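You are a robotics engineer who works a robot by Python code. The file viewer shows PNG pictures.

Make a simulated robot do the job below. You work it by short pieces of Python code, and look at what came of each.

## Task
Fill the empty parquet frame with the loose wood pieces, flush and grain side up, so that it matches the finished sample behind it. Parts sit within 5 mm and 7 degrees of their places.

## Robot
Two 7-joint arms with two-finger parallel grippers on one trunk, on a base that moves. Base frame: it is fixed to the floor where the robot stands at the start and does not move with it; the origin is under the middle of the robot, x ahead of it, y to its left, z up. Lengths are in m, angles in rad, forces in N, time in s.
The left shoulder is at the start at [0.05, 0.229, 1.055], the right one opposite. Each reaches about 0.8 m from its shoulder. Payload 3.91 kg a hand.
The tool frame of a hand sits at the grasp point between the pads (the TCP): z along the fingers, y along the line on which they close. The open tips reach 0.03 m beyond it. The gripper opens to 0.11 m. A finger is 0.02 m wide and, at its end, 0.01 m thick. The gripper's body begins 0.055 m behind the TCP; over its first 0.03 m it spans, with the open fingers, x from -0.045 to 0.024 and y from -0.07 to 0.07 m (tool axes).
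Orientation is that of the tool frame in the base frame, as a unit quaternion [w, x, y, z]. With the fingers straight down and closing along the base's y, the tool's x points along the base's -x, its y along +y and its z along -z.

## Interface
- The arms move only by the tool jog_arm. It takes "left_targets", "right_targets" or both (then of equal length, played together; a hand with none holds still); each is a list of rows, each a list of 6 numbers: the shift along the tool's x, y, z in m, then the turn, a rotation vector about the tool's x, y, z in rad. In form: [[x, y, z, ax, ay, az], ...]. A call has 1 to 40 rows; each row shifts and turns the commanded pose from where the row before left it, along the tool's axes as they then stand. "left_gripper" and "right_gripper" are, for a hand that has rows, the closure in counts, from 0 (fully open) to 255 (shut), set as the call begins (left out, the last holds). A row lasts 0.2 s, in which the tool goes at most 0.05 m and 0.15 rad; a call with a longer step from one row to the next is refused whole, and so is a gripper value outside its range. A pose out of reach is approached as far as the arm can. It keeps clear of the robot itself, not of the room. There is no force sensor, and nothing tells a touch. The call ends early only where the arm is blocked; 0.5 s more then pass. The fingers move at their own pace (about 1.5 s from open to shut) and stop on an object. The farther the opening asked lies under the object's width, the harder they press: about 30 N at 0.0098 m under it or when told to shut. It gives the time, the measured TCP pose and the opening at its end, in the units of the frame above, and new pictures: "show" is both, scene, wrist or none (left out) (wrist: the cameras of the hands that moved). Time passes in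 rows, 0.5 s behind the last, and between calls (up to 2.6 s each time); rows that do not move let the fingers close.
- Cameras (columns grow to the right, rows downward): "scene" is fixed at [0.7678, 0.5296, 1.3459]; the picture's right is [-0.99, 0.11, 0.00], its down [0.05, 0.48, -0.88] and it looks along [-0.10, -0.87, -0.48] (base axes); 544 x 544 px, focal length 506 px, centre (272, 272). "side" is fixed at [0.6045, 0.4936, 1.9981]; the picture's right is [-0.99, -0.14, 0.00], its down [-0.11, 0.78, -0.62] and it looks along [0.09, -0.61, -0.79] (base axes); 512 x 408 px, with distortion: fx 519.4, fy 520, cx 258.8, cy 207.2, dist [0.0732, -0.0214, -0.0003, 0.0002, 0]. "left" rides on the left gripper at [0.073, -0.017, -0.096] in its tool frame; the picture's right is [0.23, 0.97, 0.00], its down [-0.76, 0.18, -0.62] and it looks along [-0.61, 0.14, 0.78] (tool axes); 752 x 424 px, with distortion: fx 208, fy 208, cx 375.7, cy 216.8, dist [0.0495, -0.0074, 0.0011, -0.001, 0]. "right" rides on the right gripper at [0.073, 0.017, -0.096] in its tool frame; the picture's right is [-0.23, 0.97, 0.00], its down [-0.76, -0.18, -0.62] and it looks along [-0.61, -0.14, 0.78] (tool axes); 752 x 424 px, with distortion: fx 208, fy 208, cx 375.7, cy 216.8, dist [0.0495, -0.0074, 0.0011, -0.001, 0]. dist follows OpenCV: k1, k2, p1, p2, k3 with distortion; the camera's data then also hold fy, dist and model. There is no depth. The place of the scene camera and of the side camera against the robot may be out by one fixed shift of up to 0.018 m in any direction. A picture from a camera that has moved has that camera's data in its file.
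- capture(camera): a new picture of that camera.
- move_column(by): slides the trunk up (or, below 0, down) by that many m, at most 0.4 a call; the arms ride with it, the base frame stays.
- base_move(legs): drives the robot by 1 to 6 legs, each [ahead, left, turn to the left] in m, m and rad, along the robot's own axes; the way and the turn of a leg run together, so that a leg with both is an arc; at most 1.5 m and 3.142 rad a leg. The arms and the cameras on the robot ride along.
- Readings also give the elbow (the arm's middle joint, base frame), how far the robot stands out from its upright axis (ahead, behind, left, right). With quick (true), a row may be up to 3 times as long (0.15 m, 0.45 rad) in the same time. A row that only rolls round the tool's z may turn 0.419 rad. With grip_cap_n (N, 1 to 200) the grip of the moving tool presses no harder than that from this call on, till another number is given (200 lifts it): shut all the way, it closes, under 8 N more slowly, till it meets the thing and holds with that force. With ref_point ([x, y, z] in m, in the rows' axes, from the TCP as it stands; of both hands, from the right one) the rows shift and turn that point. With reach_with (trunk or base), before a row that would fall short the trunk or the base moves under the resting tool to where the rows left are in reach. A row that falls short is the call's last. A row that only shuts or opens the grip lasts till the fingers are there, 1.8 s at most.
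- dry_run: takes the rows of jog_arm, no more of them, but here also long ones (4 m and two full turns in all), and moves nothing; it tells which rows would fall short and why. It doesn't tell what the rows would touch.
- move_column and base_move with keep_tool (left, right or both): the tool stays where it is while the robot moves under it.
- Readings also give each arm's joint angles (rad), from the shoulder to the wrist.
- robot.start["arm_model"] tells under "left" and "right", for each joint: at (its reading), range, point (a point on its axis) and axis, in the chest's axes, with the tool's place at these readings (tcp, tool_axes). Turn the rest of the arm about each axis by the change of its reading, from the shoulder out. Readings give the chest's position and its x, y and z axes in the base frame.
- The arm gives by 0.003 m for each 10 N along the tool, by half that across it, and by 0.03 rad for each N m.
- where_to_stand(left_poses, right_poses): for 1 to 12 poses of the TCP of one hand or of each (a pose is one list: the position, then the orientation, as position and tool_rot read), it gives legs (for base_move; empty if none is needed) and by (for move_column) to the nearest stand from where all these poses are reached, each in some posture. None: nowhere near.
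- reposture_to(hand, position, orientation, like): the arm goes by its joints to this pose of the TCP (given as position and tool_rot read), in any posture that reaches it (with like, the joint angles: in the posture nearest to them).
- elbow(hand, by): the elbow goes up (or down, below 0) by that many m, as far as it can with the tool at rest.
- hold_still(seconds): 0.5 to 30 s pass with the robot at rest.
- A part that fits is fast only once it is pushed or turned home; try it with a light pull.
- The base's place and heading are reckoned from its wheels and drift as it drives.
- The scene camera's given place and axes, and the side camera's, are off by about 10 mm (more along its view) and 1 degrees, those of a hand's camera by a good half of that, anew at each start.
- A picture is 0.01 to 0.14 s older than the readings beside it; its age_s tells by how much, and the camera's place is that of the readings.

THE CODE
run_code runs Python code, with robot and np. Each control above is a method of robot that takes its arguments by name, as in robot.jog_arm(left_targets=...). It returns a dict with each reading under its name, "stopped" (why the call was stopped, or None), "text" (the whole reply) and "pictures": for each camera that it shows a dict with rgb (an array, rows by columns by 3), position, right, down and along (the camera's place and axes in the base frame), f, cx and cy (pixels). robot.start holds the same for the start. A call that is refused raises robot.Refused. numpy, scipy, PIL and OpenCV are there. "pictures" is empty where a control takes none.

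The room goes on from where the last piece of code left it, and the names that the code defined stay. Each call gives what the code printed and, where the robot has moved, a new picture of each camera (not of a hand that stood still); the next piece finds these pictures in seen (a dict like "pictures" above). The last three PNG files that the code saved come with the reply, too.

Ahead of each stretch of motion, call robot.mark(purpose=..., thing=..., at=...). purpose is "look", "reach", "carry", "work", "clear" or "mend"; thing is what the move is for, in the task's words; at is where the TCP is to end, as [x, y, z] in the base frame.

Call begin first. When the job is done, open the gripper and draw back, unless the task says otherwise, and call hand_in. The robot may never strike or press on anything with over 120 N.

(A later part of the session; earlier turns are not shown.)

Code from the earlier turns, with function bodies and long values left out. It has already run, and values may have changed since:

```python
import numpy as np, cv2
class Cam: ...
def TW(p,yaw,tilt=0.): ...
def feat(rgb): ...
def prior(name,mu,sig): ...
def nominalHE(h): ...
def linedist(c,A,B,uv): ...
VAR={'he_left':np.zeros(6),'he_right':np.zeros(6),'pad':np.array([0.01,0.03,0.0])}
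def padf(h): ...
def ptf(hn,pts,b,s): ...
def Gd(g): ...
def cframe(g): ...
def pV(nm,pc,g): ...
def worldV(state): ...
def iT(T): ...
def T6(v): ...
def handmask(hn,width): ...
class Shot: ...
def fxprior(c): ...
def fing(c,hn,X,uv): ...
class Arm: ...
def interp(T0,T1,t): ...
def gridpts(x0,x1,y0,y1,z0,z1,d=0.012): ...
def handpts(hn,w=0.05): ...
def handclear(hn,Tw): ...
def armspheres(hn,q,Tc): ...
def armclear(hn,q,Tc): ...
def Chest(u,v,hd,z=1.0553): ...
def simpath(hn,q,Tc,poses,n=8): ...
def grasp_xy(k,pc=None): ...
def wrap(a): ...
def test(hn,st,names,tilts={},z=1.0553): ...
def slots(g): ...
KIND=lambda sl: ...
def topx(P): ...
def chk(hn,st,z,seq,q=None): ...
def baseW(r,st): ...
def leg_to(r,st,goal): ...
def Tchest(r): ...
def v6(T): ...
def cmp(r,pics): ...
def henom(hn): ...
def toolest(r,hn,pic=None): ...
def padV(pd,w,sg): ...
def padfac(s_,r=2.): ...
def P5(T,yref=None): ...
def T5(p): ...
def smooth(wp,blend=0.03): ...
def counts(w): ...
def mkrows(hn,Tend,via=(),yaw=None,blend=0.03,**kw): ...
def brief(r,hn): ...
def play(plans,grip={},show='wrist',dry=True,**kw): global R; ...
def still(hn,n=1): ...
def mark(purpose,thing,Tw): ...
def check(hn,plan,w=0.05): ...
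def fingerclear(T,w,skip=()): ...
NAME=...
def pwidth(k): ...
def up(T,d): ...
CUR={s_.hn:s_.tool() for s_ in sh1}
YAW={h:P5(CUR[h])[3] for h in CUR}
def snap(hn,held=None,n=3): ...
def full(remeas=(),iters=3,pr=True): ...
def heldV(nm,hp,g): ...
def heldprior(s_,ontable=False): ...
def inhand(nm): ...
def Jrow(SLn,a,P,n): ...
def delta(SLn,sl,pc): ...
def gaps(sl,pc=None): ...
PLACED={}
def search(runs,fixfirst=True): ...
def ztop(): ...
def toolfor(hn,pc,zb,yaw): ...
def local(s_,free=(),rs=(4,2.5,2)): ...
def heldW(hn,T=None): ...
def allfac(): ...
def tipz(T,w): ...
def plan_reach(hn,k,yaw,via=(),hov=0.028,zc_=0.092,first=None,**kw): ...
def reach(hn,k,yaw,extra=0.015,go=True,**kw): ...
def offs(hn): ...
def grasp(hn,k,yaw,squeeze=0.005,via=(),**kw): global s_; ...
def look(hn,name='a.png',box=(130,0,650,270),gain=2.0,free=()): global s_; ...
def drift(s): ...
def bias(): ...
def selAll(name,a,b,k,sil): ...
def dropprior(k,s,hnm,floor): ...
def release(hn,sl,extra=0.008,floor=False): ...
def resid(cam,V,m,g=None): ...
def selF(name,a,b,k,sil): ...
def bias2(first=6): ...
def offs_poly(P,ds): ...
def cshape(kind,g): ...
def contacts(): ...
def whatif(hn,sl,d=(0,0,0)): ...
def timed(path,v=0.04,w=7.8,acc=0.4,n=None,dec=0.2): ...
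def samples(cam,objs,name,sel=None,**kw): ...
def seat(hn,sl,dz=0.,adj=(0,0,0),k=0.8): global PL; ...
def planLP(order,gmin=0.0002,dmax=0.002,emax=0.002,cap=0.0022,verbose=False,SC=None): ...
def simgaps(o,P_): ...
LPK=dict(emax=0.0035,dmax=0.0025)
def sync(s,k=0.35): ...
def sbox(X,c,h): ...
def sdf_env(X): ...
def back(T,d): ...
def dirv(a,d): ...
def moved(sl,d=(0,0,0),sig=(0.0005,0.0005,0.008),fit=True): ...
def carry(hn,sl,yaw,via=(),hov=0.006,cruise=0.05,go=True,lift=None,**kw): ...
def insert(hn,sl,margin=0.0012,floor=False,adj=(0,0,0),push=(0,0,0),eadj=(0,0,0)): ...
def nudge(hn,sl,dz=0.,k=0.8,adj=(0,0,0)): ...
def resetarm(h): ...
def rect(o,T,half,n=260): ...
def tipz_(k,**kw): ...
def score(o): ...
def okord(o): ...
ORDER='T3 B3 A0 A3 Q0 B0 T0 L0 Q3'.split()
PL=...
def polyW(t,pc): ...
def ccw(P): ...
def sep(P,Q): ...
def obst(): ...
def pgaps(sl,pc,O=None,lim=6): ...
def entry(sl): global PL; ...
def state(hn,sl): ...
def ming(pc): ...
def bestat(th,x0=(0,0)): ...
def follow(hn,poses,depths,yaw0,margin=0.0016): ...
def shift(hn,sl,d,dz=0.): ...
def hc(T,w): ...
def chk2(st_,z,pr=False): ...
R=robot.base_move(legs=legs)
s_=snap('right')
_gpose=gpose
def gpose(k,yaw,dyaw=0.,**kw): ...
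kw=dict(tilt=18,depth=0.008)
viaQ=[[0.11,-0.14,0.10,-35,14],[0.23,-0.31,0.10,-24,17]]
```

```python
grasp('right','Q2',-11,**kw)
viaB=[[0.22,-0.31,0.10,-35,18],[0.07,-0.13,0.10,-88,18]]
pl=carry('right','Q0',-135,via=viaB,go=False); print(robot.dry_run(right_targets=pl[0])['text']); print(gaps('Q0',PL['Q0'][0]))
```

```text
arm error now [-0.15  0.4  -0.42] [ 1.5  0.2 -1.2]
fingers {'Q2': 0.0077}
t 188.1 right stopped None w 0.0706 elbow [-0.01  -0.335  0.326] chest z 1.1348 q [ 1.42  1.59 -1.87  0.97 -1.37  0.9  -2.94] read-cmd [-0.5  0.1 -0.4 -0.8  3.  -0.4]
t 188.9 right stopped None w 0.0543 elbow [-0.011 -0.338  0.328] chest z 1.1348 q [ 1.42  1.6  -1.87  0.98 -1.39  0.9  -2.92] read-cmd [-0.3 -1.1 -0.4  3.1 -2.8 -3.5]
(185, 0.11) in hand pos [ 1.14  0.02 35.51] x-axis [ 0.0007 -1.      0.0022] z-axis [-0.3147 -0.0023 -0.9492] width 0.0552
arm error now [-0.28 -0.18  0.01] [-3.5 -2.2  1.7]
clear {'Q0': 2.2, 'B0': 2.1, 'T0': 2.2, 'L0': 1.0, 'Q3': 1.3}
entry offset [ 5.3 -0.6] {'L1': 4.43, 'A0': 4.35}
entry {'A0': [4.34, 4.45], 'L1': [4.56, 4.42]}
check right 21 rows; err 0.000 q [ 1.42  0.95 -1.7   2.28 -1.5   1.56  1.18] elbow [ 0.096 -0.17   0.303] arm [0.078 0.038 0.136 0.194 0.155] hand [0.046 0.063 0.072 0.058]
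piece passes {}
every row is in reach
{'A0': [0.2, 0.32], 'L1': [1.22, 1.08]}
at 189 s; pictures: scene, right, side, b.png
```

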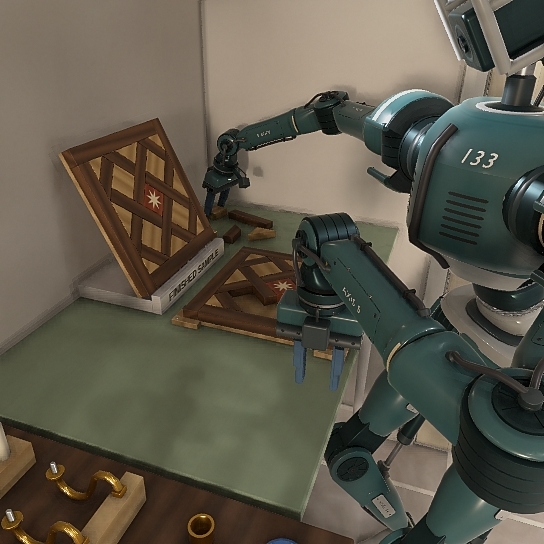

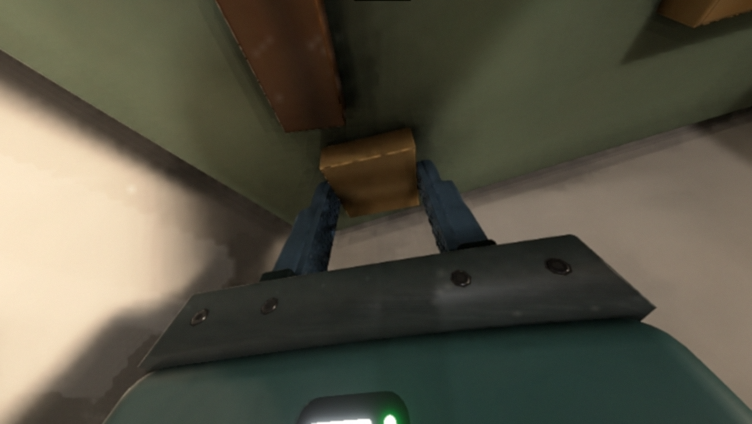

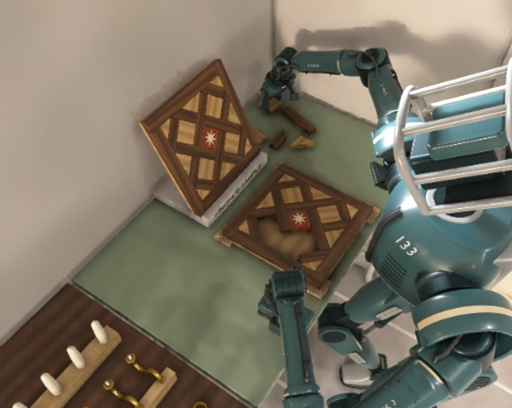

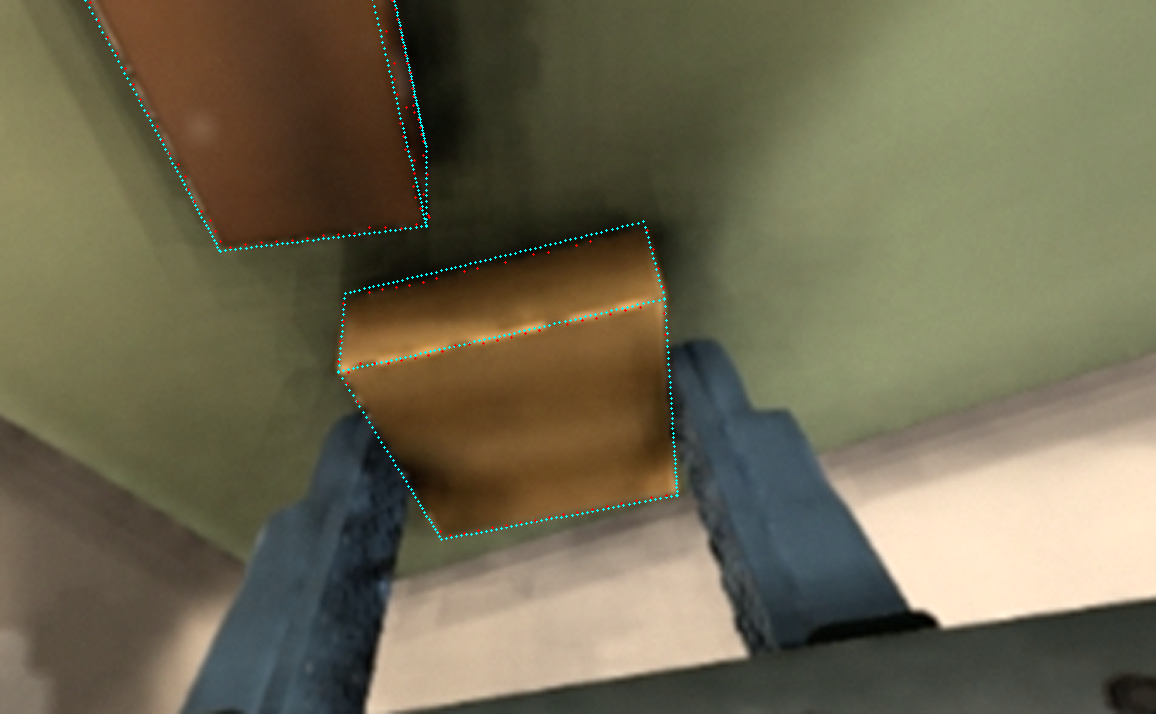

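```python
carry('right','Q0',-135,via=viaB); look('right',free=list(PLACED.values())+['st2'],gain=1.6); sync(s_); state('right','Q0')
```

```text
clear {'Q0': 2.2, 'B0': 2.1, 'T0': 2.2, 'L0': 1.0, 'Q3': 1.3}
entry offset [ 5.3 -0.6] {'L1': 4.43, 'A0': 4.35}
entry {'A0': [4.34, 4.45], 'L1': [4.56, 4.42]}
check right 21 rows; err 0.000 q [ 1.42  0.95 -1.7   2.28 -1.5   1.56  1.18] elbow [ 0.096 -0.17   0.303] arm [0.078 0.038 0.136 0.194 0.155] hand [0.046 0.063 0.072 0.058]
piece passes {}
t 193.5 right stopped None w 0.0543 elbow [ 0.1   -0.165  0.312] chest z 1.1349 q [ 1.47  0.95 -1.75  2.27 -1.49  1.53  1.17] read-cmd [ 0.5  0.2  0.3  2.5  0.6 -0.9]
(581, 0.13) noise [ 0.8  0.6  0.2 -0.2 -2.8 -0.8] in hand pos [ 1.36 -0.04 35.42] x-axis [ 0.0006 -1.      0.0022] z-axis [-0.3153 -0.0023 -0.949 ]
drift {'T4f': (-0.2, -0.2, -0.4), 'Q3f': (-0.0, -0.2, -0.7), 'T1ff': (-0.1, -0.1, -1.3), 'Q1f': (0.0, -0.1, 2.7), 'Xff': (0.0, -0.0, -2.9), 'L1f': (0.0, -0.3, 1.4), 'S3f': (0.8, 0.1, -1.9)}
arm error now [ 0.62 -0.05 -0.4 ] [0.4 4.5 1.6]
vis-cmd [ 0.4  0.4  0.2  2.8 -2.9 -2.6] bottom-rim 5.5 tips-rim 16.9 tilt [ 0.0043 -0.0005] {'A0': [4.87, 4.83], 'L1': [5.46, 5.22]} 
   outline {'L1': 5.23, 'A0': 4.84}
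at 194 s; pictures: scene, right, side, a.png
```

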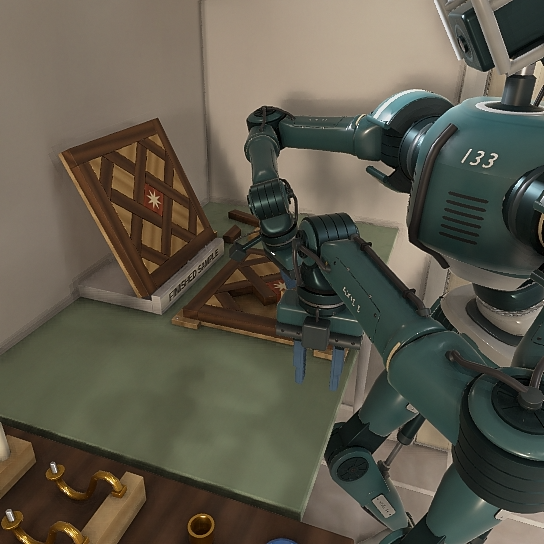

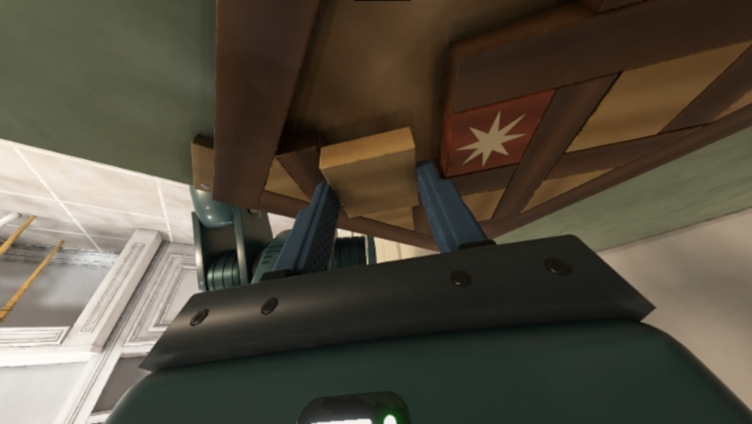

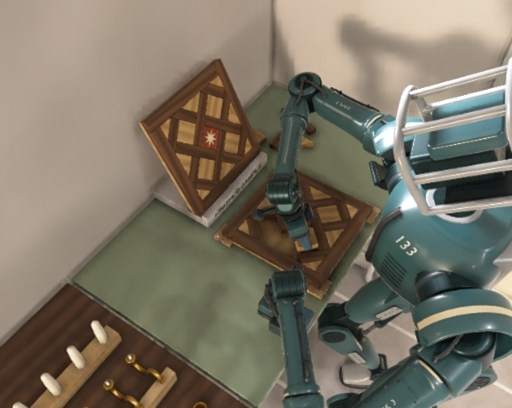

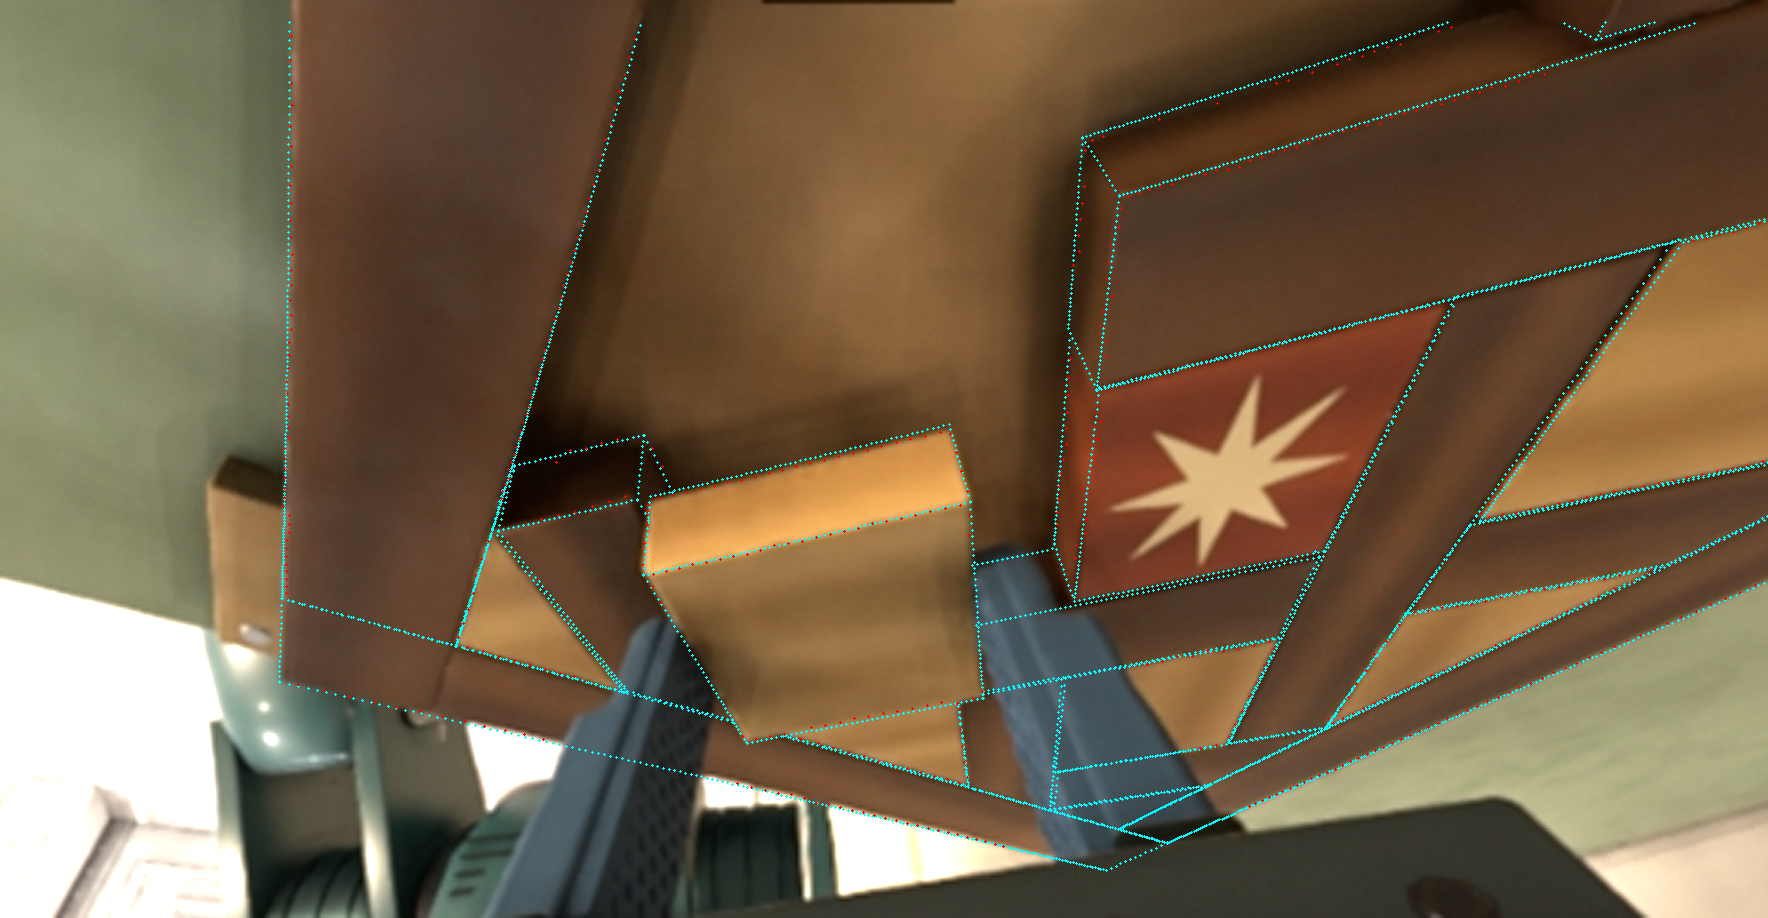

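```python
insert('right','Q0',margin=0.0017,adj=dirv(-135,0.0007),push=dirv(135,0.0008))
look('right',free=[]); state('right','Q0'); whatif('right','Q0')
```

```text
clear {'Q0': 2.2, 'B0': 2.1, 'T0': 2.2, 'L0': 1.0, 'Q3': 1.3}
entry offset [ 5.2 -0.6] {'L1': 4.46, 'A0': 4.35}
now {'A0': [4.53, 4.58], 'L1': [5.17, 5.02]} 
entry {'A0': [4.34, 4.4], 'L1': [4.58, 4.45]} 
final {'A0': [-0.6, -0.54], 'L1': [0.66, 0.52]} drop 0.0104
t 194.9 right stopped None w 0.0543 elbow [ 0.098 -0.165  0.301] chest z 1.1348 q [ 1.43  0.93 -1.77  2.28 -1.53  1.5   1.19] read-cmd [-0.5 -0.5 -0.2  1.4  1.3 -3. ]
(567, 0.13) noise [ 0.6  0.6 -0.4  1.  -2.2  0.1] in hand pos [ 1.41 -0.06 35.39] x-axis [ 0.0006 -1.      0.0022] z-axis [-0.3161 -0.0023 -0.9487]
drift {'T4f': (-0.2, -0.3, -0.2), 'Q3f': (-0.2, -0.3, -2.7), 'T1ff': (-0.1, -0.2, 0.4), 'Q1f': (-0.0, -0.1, 3.8), 'Xff': (0.1, -0.1, 1.5), 'L1f': (-0.0, -0.0, 0.5), 'S3f': (0.4, 0.3, 0.8)}
vis-cmd [-0.1  0.2 -0.8  3.1 -1.3 -3.6] bottom-rim -9.0 tips-rim 2.3 tilt [ 0.0032 -0.0026] {'A0': [-0.49, -0.57], 'L1': [0.88, 0.61]} 
   outline {'L1': 0.61, 'A0': -0.57}
offset [-1.2  0.2  2.8] clear {'B0': 2.1, 'T0': 2.2, 'L0': 1.0, 'Q3': 1.3}
at 195 s; pictures: scene, right, side, a.png
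```

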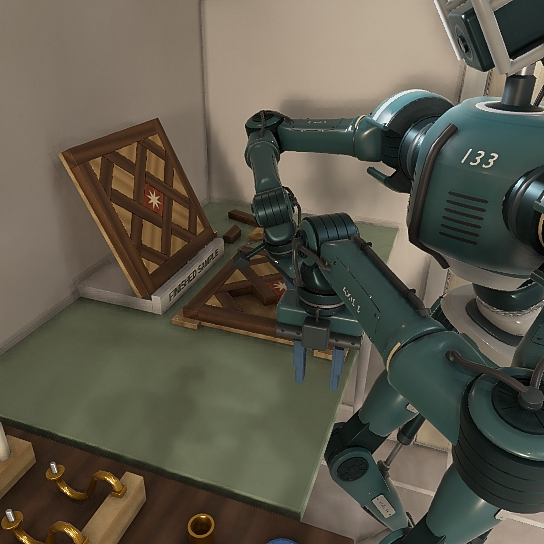

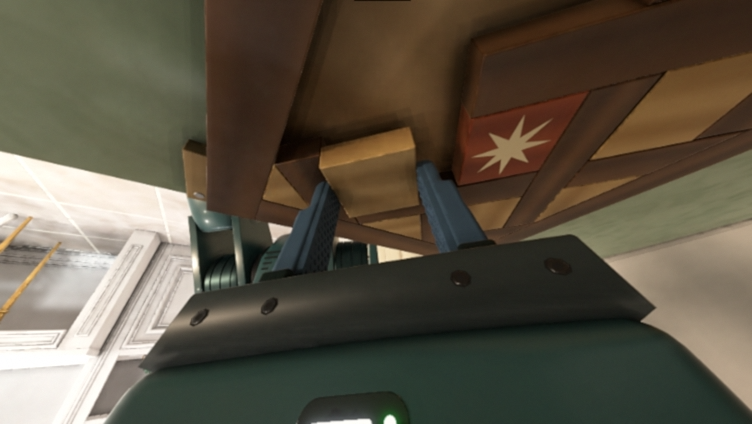

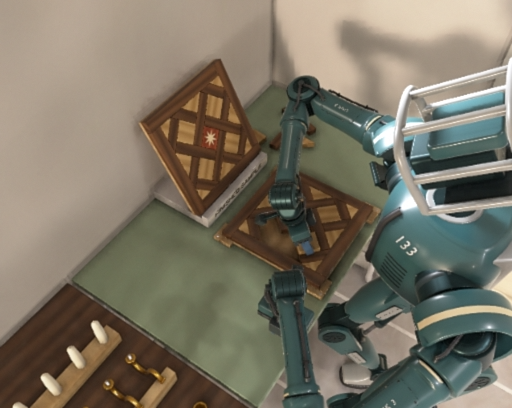

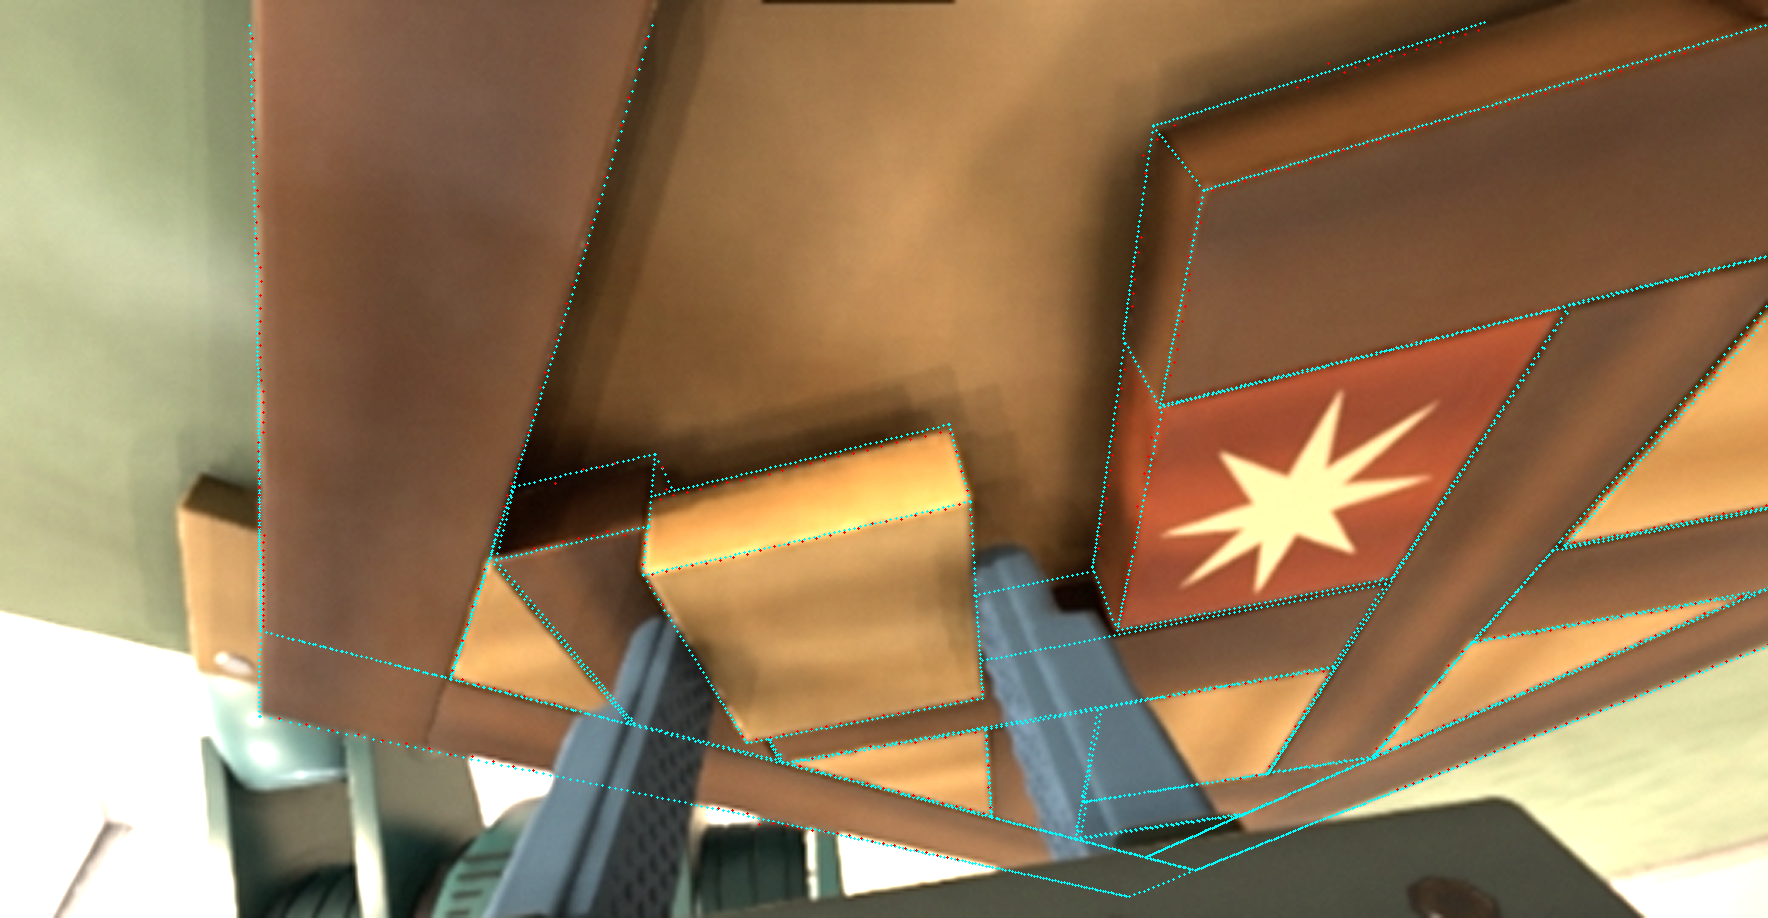

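```python
moved('A0',dirv(135,0.0005),sig=(0.00025,0.00025,0.004)); sync(s_); release('right','Q0',0.008)
sd=full([],pr=False); SL=slots(VAR['G']); PL=planLP(ORDER,verbose=True,**LPK)
for sl in ('B0','T0','L0','Q3'): print(sl,gaps(sl,PL[sl][0]),pgaps(sl,PL[sl][0]))
```

```text
A0 moved by [-0.2  0.6  0.6] {'L1': [0.98, 1.1], 'F1': [0.36], 'C1': [0.25, 0.36], 'F2': [0.58, 0.66]}
arm error now [0.28 0.02 0.31] [1.9 3.  2.3]
t 195.5 right stopped None w 0.0635 elbow [ 0.099 -0.164  0.304] chest z 1.1349 q [ 1.43  0.93 -1.77  2.28 -1.54  1.5   1.19] read-cmd [-0.1 -0.6  0.5  1.2  2.7 -2.8]
(560, 0.16) noise [ 0.5  0.5 -0.2  0.4 -2.9  0.4] 
drift {'T4f': (-0.2, -0.2, -1.0), 'Q3f': (0.0, -0.1, -1.3), 'T1ff': (-0.1, -0.2, -0.2), 'Q1f': (-0.0, -0.1, 3.7), 'Xff': (0.0, -0.0, 0.0), 'L1f': (-0.1, -0.1, 1.0), 'Q2f': (0.0, -0.0, -4.8)}
moved [  1.7  -0.6 -29.5] {'A0': [0.88, 2.5], 'L1': [0.8, 2.19]}
arm error now [ 0.16  0.06 -0.06] [1.4 2.5 2. ]
B0 d [ 1.2 -0.5 -0. ] entry [ 3.5 -1.1] clear 2.2 slack 0.0
T0 d [ 1.4 -0.  -0. ] entry [ 3.  -1.8] clear 2.2 slack 0.0
L0 d [-0.  -0.9  0.3] entry [-0. -0.] clear 0.18 slack 0.02
Q3 d [ 0.1 -0.6  0.3] entry [-0. -0.] clear 0.86 slack 0.0
B0 {'A0': [1.07, 1.14], 'Q0': [0.47, 1.99], 'F1': [1.15, 1.15]} {'F1': 1.15, 'C1': 2.61, 'A0': 1.07, 'Q0': 0.49}
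T0 {'F1': [0.36, 0.36]} {'F1': 0.36, 'A3': 0.96}
L0 {'Q0': [0.18, 1.96], 'L1': [0.89, 1.09], 'L3': [0.18, 0.29], 'X': [0.18, 0.61], 'F1': [1.46], 'A3': [2.28, 1.88]} {'F1': 1.46, 'L1': 0.89, 'X': 0.19, 'L3': 0.18, 'A3': 1.89, 'Q0': 0.2}
Q3 {'A3': [1.58, 0.86], 'B3': [0.86, 0.86], 'L3': [1.8, 1.62]} {'L3': 1.62, 'B3': 0.85, 'A3': 0.86}
at 196 s; pictures: scene, right, side, b.png
```

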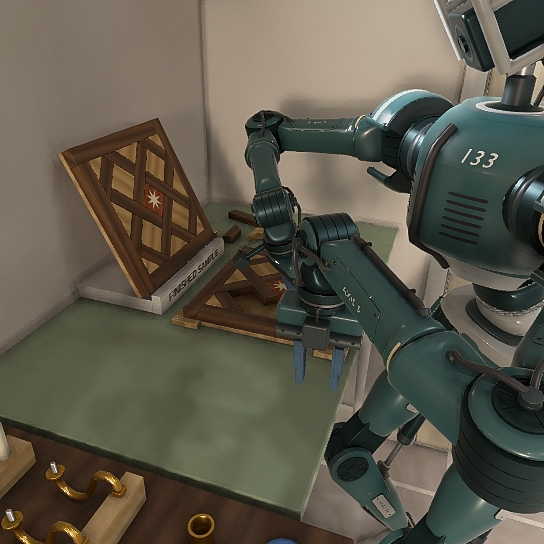

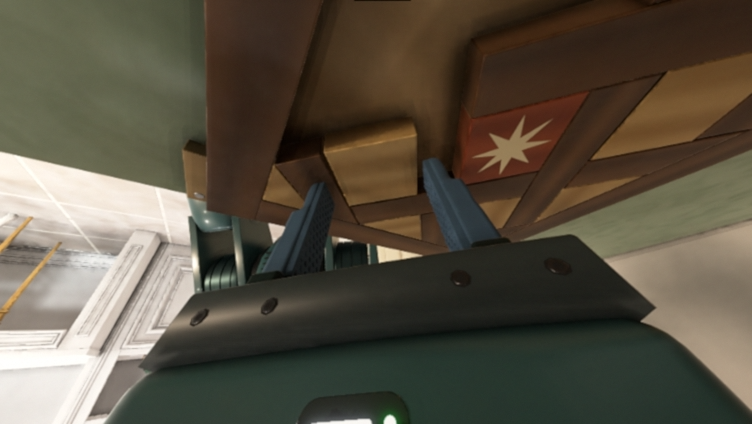

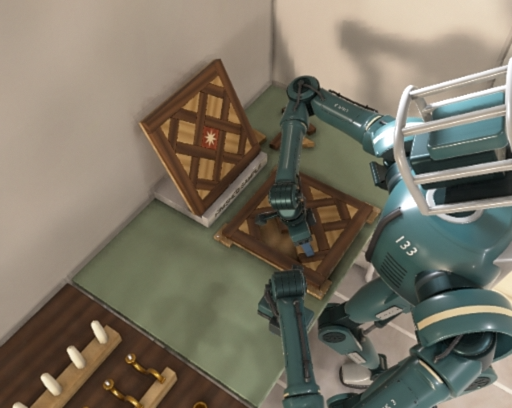

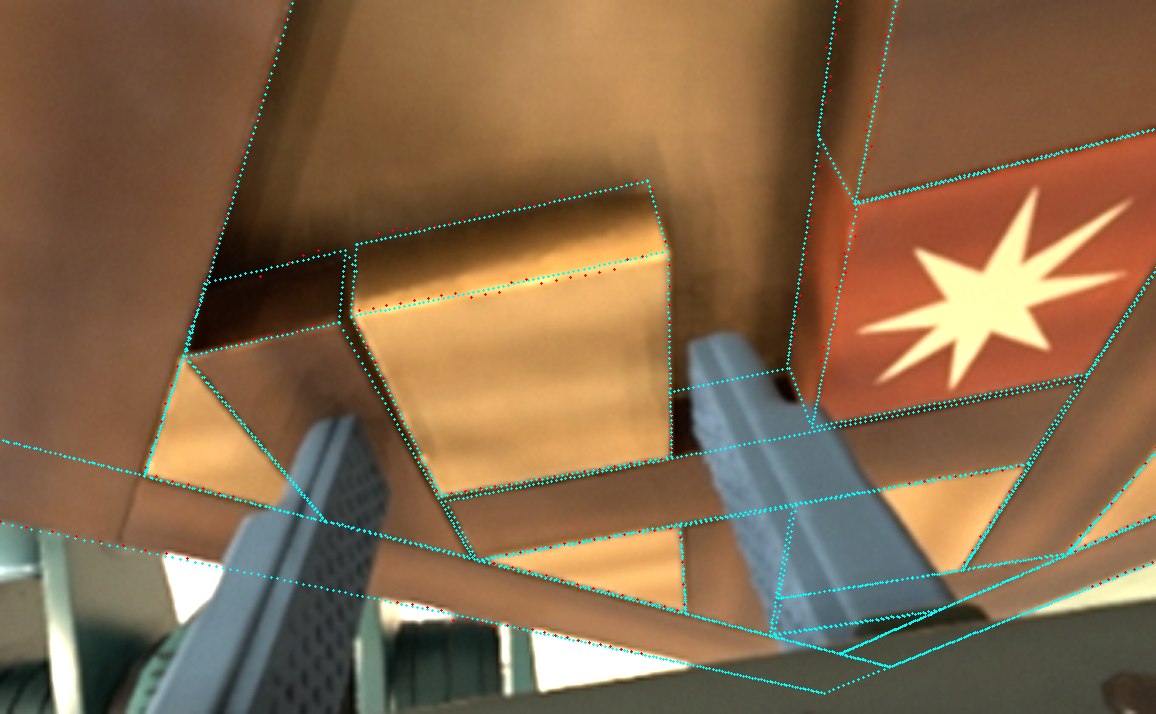

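```python
from scipy.spatial.transform import Rotation as Rot
n135=dirv(135,1.); w=R['right_width']; T0_=CUR['right'].copy()
def padW(T,sg): return padV(VAR['pad'],w,sg)@T[:3,:3].T+T[:3,3]
sg_in=min((-1,1),key=lambda sg:(padW(T0_,sg)@n135).mean()); print('inner',sg_in,padV(VAR['pad'],w,sg_in).round(4))
O=obst(); sC=(O['C1']@n135[:2]).min(); sface=sC-pwidth('S')-pwidth('Q'); print('face now',np.sort(O['Q0']@n135[:2])[:2],'home',sface,'X',(O['X']@n135[:2]).max())
Pin=padW(T0_,sg_in); Pout=padW(T0_,-sg_in); piv=Pout[np.argmin(Pout[:,2])]
def rolled(a):
    D=np.eye(4); D[:3,:3]=Rot.from_rotvec(dirv(45,a)).as_matrix(); D[:3,3]=piv-D[:3,:3]@piv; return D@T0_
T1_=up(rolled(np.radians(8.5)),0.0012)
if padW(T1_,sg_in)[:,2].min()>ztop(): T1_=up(rolled(-np.radians(8.5)),0.0012)
def info(T):
    P=padW(T,sg_in); lo=P[P[:,2]<ztop()+0.001]; return dict(inner_depth=round((ztop()-P[:,2].min())*1e3,1),outer_above=round((padW(T,-sg_in)[:,2].min()-ztop())*1e3,1),s=((lo@n135)*1e3).round(1),along=((lo[:,:2]-VAR[PLACED['Q0']][:2])@dirv(45,1e3)[:2]).round(1))
print(info(T1_)); P=padW(T1_,sg_in); s1=(P[P[:,2]<ztop()+0.001]@n135).max()
T1_[:3,3]+=n135*min(0,(O['Q0']@n135[:2]).min()-0.002-s1); P=padW(T1_,sg_in); s1=(P[P[:,2]<ztop()+0.001]@n135).max()
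T2_=T1_.copy(); T2_[:3,3]+=n135*(sface+0.0002-s1); print(info(T1_),info(T2_))
Ts=[interp(T0_,T1_,0.5),T1_,interp(T1_,T2_,0.55),T2_]; rows=[[float(x) for x in v6(iT(a)@b)] for a,b in zip([T0_]+Ts,Ts)]; print((np.array(rows)*1e3).round(1)); print(info(Ts[0]))
check('right',(rows,Ts,YAW['right']),w); print(robot.dry_run(right_targets=rows)['text'])
```

```text
inner 1 [[-0.0095  0.0324  0.0297]
 [ 0.0095  0.0324  0.0297]
 [ 0.0095  0.0364  0.0297]
 [-0.0095  0.0364  0.0297]
 [-0.0095  0.0324 -0.015 ]
 [ 0.0095  0.0324 -0.015 ]
 [ 0.0095  0.0364 -0.015 ]
 [-0.0095  0.0364 -0.015 ]]
face now [0.05706614 0.05856237] home 0.059780730770054524 X 0.027301561461956003
{'inner_depth': np.float64(5.4), 'outer_above': np.float64(5.0), 's': array([55.4, 51.5, 50.6]), 'along': array([ 8.6,  8.6, -9.5])}
{'inner_depth': np.float64(5.4), 'outer_above': np.float64(5.0), 's': array([55.1, 51.1, 50.2]), 'along': array([ 8.6,  8.6, -9.5])} {'inner_depth': np.float64(5.4), 'outer_above': np.float64(5.0), 's': array([60. , 56. , 55.1]), 'along': array([ 8.6,  8.6, -9.5])}
[[  0.6   2.3   1.9  70.4   0.  -23.4]
 [  0.6   2.4   1.7  70.4   0.  -23.4]
 [  0.1  -2.7   0.4   0.    0.    0. ]
 [  0.1  -2.2   0.3   0.    0.    0. ]]
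{'inner_depth': np.float64(1.0), 'outer_above': np.float64(4.3), 's': array([54.8, 50.8]), 'along': array([8.6, 8.6])}
check right 4 rows; err 0.000 q [ 1.39  1.02 -1.75  2.27 -1.5   1.4   1.05] elbow [ 0.09  -0.191  0.3  ] arm [0.242 0.23  0.164 0.209 0.153] hand [0.329 0.508 0.172 0.15 ]
every row is in reach
at 196 s; pictures: scene, side
```

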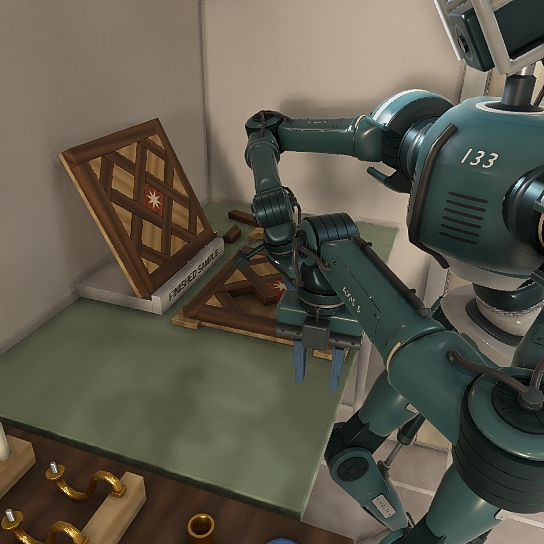

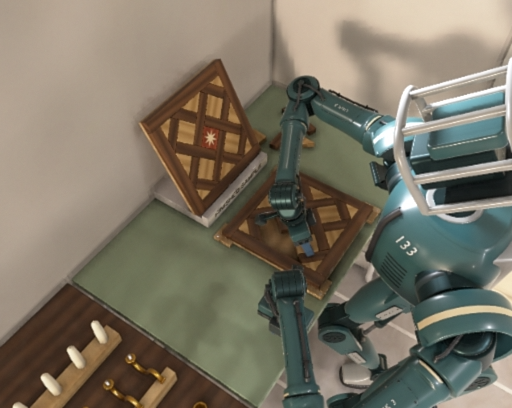

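```python
T1_=up(T1_,-0.0015); T2_=up(T2_,-0.0015)
Ts=[interp(T0_,T1_,0.5),T1_,interp(T1_,T2_,0.55),T2_]; rows=[[float(x) for x in v6(iT(a)@b)] for a,b in zip([T0_]+Ts,Ts)]
mark('work',NAME['Q'],T2_); play({'right':(rows,Ts,YAW['right'])},show=None)
s_=snap('right'); s_.contact=True
home=SL['Q0'].copy(); home[:2]+=n135[:2]*(sface+pwidth('Q')/2-home[:2]@n135[:2]); home[:2]+=dirv(45,1)[:2]*((VAR[PLACED['Q0']]-home)[:2]@dirv(45,1)[:2])
moved('Q0',home-VAR[PLACED['Q0']],sig=(0.0008,0.0008,0.015)); print(info(s_.tool()),pgaps('Q0',VAR[PLACED['Q0']])); s_.show('b.png',(220,60,560,270),3.4,2.0)
```

```text
t 196.8 right stopped None w 0.0638 elbow [ 0.092 -0.189  0.297] chest z 1.1348 q [ 1.39  1.02 -1.74  2.26 -1.51  1.4   1.05] read-cmd [ 0.4  0.5  0.5 -6.   2.8 -1.4]
Q0 moved by [-1.1  1.8 25.6] {'A0': [-0.53, -0.32], 'L1': [2.0, 1.97]}
{'inner_depth': np.float64(7.1), 'outer_above': np.float64(2.9), 's': array([58.4, 59.3, 55.4, 54.4]), 'along': array([-8.7,  9.4,  9.4, -8.7])} {'L1': 1.97, 'A0': -0.53}
at 197 s; pictures: scene, right, side, b.png
```

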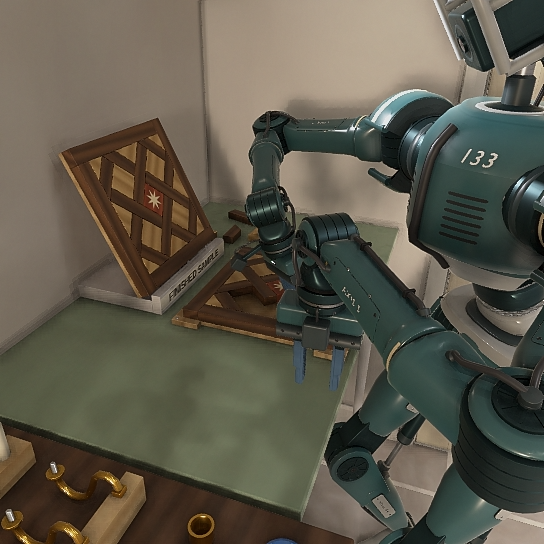

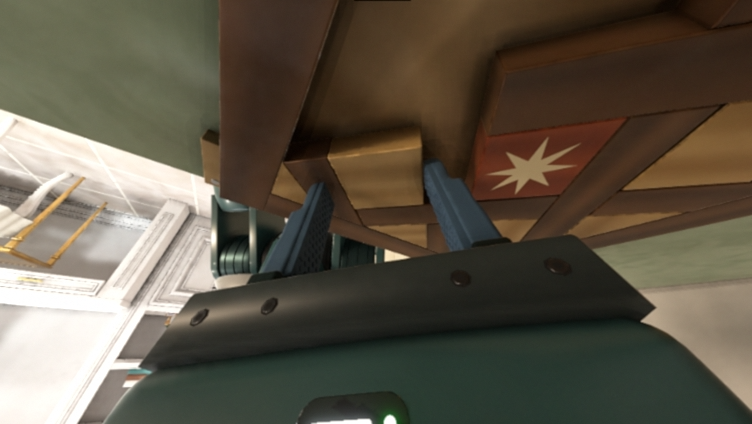

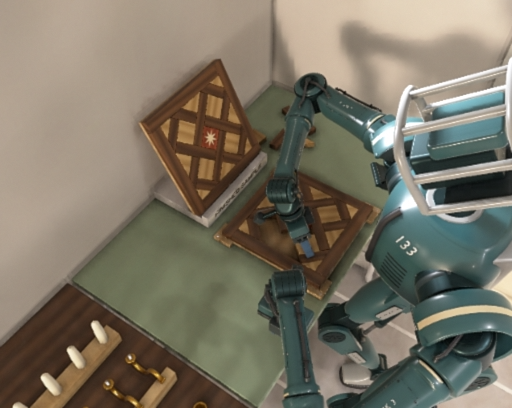

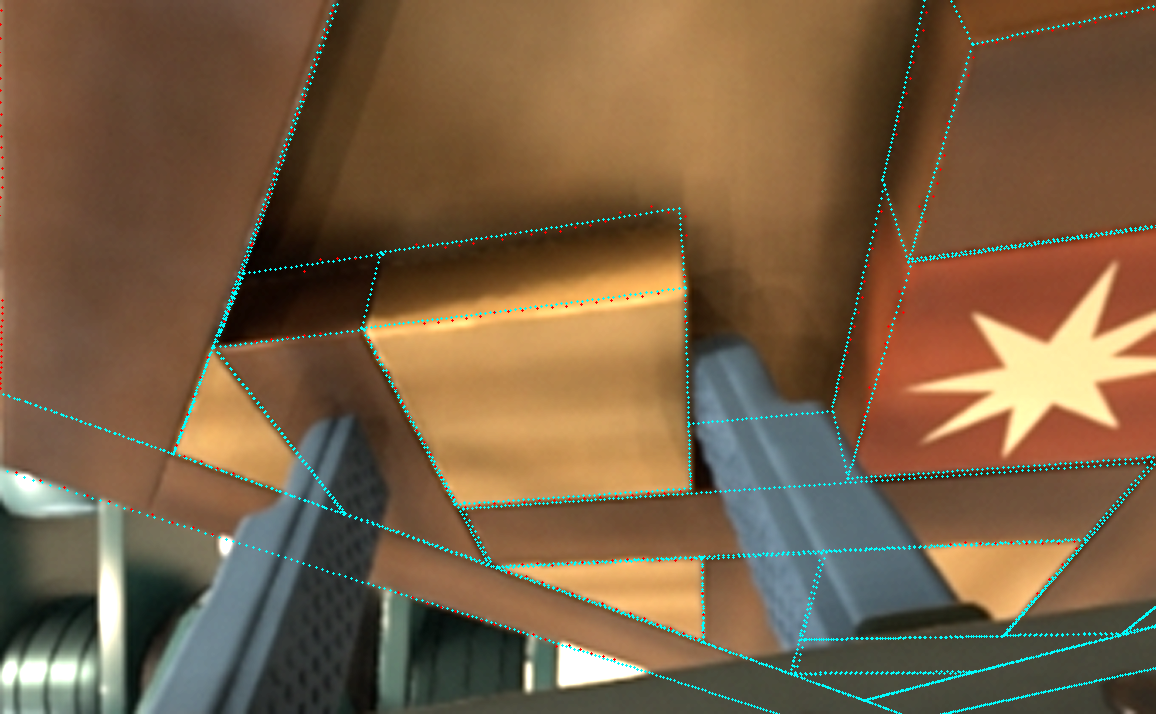

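```python
moved('A0',dirv(135,0.0003),sig=(0.0002,0.0002,0.003)); sync(s_)
PL=planLP(ORDER,verbose=True,**LPK)
def exitrows(hn,d,lift=0.014):
    C=CUR[hn]; p=P5(C,YAW[hn]); A=C.copy(); A[:3,3]+=d+[0,0,0.002]; B=interp(A,TW(A[:3,3],p[3],p[4]),0.5); B=up(B,lift)
    return [A,B]
def reach2(hn,k,yaw,pre,extra=0.015,go=True,**kw):
    C=CUR[hn]; CUR[hn]=pre[-1]
    try: pl,Tg=plan_reach(hn,k,yaw,**kw)
    finally: CUR[hn]=C
    Ts=list(pre)+list(pl[1]); pl=([[float(x) for x in v6(iT(a)@b)] for a,b in zip([C]+Ts,Ts)],Ts,pl[2])
    check(hn,pl,pwidth(k)+extra); print('fingers',fingerclear(Tg,pwidth(k)+extra))
    if not go: return pl
    mark('reach',NAME[k[0]],Tg); play({hn:pl},{hn:pwidth(k)+extra})
pre=exitrows('right',dirv(-45,0.002)); kw=dict(tilt=-10,depth=0.007); viaS=[[0.08,-0.15,0.10,-105,0]]
pl=reach2('right','S6',-90,pre,extra=0.012,go=False,via=viaS,**kw); print((np.array(pl[0][:5])*1e3).round(1)); print(robot.dry_run(right_targets=pl[0])['text'])
```

```text
A0 moved by [-0.2  0.3  0.1] {'Q0': [-0.23, -0.02], 'L1': [1.22, 1.35], 'F1': [0.03], 'C1': [-0.05, 0.08], 'F2': [0.5, 0.59]}
arm error now [ 1.26  0.45 -0.41] [-2.2 -6.2  2.5]
B0 d [-0.2  0.2 -0. ] entry [ 3.5 -1.3] clear 1.73 slack 0.0
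T0 d [-0.3  0.2 -0. ] entry [ 3.5 -1.8] clear 1.98 slack 0.0
L0 d [-0.5  0.3 -0. ] entry [-0.  -0.6] clear 1.03 slack 0.0
Q3 d [-0.6 -0.4 -0. ] entry [-0. -0.] clear 1.33 slack 0.0
check right 16 rows; err 0.000 q [ 1.58  1.79 -1.81  1.51 -1.39  1.28 -1.26] elbow [-0.058 -0.368  0.33 ] arm [0.128 0.039 0.107 0.194 0.154] hand [0.125 0.177 0.031 0.056]
fingers {'S6': 0.006, 'Q4': 0.0076}
[[ -0.7   1.7  -2.2   0.    0.    0. ]
 [ -4.4  -2.1 -13.1 -71.9  -1.7  24. ]
 [ -5.7   1.7 -14.9  -7.2   3.3  -4.4]
 [ -9.6  31.3  -4.4 -25.7  36.8 -64.8]
 [-13.2  39.7   0.1 -27.5  47.6 -84.5]]
every row is in reach
at 197 s; pictures: scene, side
```

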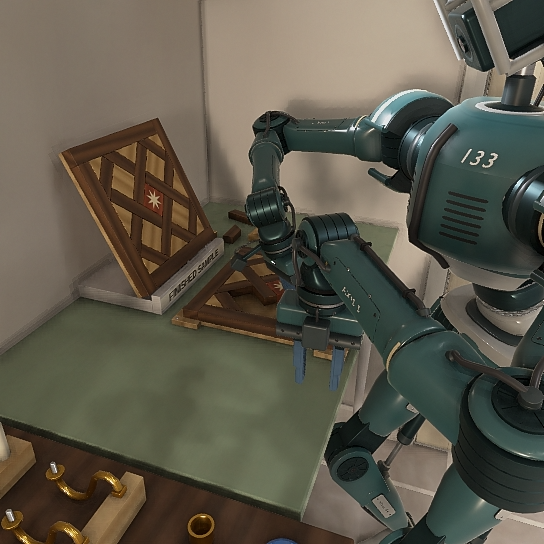

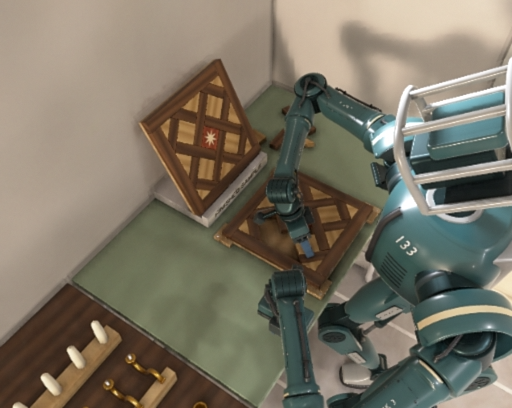

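```python
mark('clear',NAME['Q'],pre[-1]); play({'right':(pl[0][:2],pl[1][:2],YAW['right'])},show=None)
reach('right','S6',-90,extra=0.012,via=viaS,**kw); look('right',free=['S6','Q4','T3','L3','st2'])
```

```text
t 197.6 right stopped None w 0.0634 elbow [ 0.097 -0.181  0.305] chest z 1.1348 q [ 1.44  0.99 -1.73  2.29 -1.49  1.48  1.13] read-cmd [ 0.9  0.5 -1.2 -3.1  5.   3.9]
check right 14 rows; err 0.000 q [ 1.57  1.79 -1.81  1.51 -1.39  1.28 -1.26] elbow [-0.058 -0.368  0.33 ] arm [0.128 0.039 0.107 0.194 0.175] hand [0.125 0.177 0.031 0.056]
fingers {'S6': 0.006, 'Q4': 0.0076}
t 198.5 right stopped stopped in row 3 (right hand): the arm was blocked; the commanded pose is now the measured one w 0.0415 elbow [ 0.09  -0.191  0.316] chest z 1.1387 q [ 1.46  1.03 -1.72  2.31 -1.46  1.5   1.1 ] read-cmd [ 309.  -266.8   35.4  123.7 -431.9  781. ]
time_s: 198.5
left_position: [0.6351, -0.0142, 0.9168]
left_tool_rot: [-0.001, -0.55, 0.835, 0.0]
left_width: 0.0372
left_joint angles: [1.299, 0.604, -1.4, 2.154, 1.391, -1.702, 2.498]
left_elbow: [0.5454, 0.269, 1.071]
right_position: [0.6129, -0.3163, 0.8912]
right_tool_rot: [-0.009, 0.972, 0.175, -0.159]
right_width: 0.0415
right_joint angles: [1.463, 1.028, -1.717, 2.307, -1.461, 1.503, 1.098]
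right_elbow: [0.6278, -0.6011, 1.1162]
right joints allow a turn about the tool's z of: [1.92, -4.014]
trunk travel left (down, up): [-0.359, 0.144]
robot x, y, heading: [0.3173, -0.1685, 0.192]
stands out: [0.402, 0.295, 0.45, 0.545]
chest position: [0.3166, -0.1693, 1.1387]
chest axes: [[0.9824, 0.1869, -0.0003], [-0.1869, 0.9824, 0.0], [0.0003, 0.0001, 1.0]]
stopped in row 3 (right hand): the arm was blocked; the commanded pose is now the measured one
(646, 0.15) noise [ 0.6 -0.7 -0.2 -0.4 -2.8  0.8] 
drift {'T4f': (-0.2, 0.0, 0.4), 'Q3f': (-0.2, -0.2, -1.6), 'T1ff': (-0.1, -0.2, -2.1), 'Q1f': (0.1, -0.1, -0.3), 'Xff': (-0.0, 0.0, -0.1), 'L1f': (-0.1, 0.0, 1.2), 'Q2ff': (-0.1, -0.1, 0.5)}
at 198 s; pictures: scene, right, side, a.png
```

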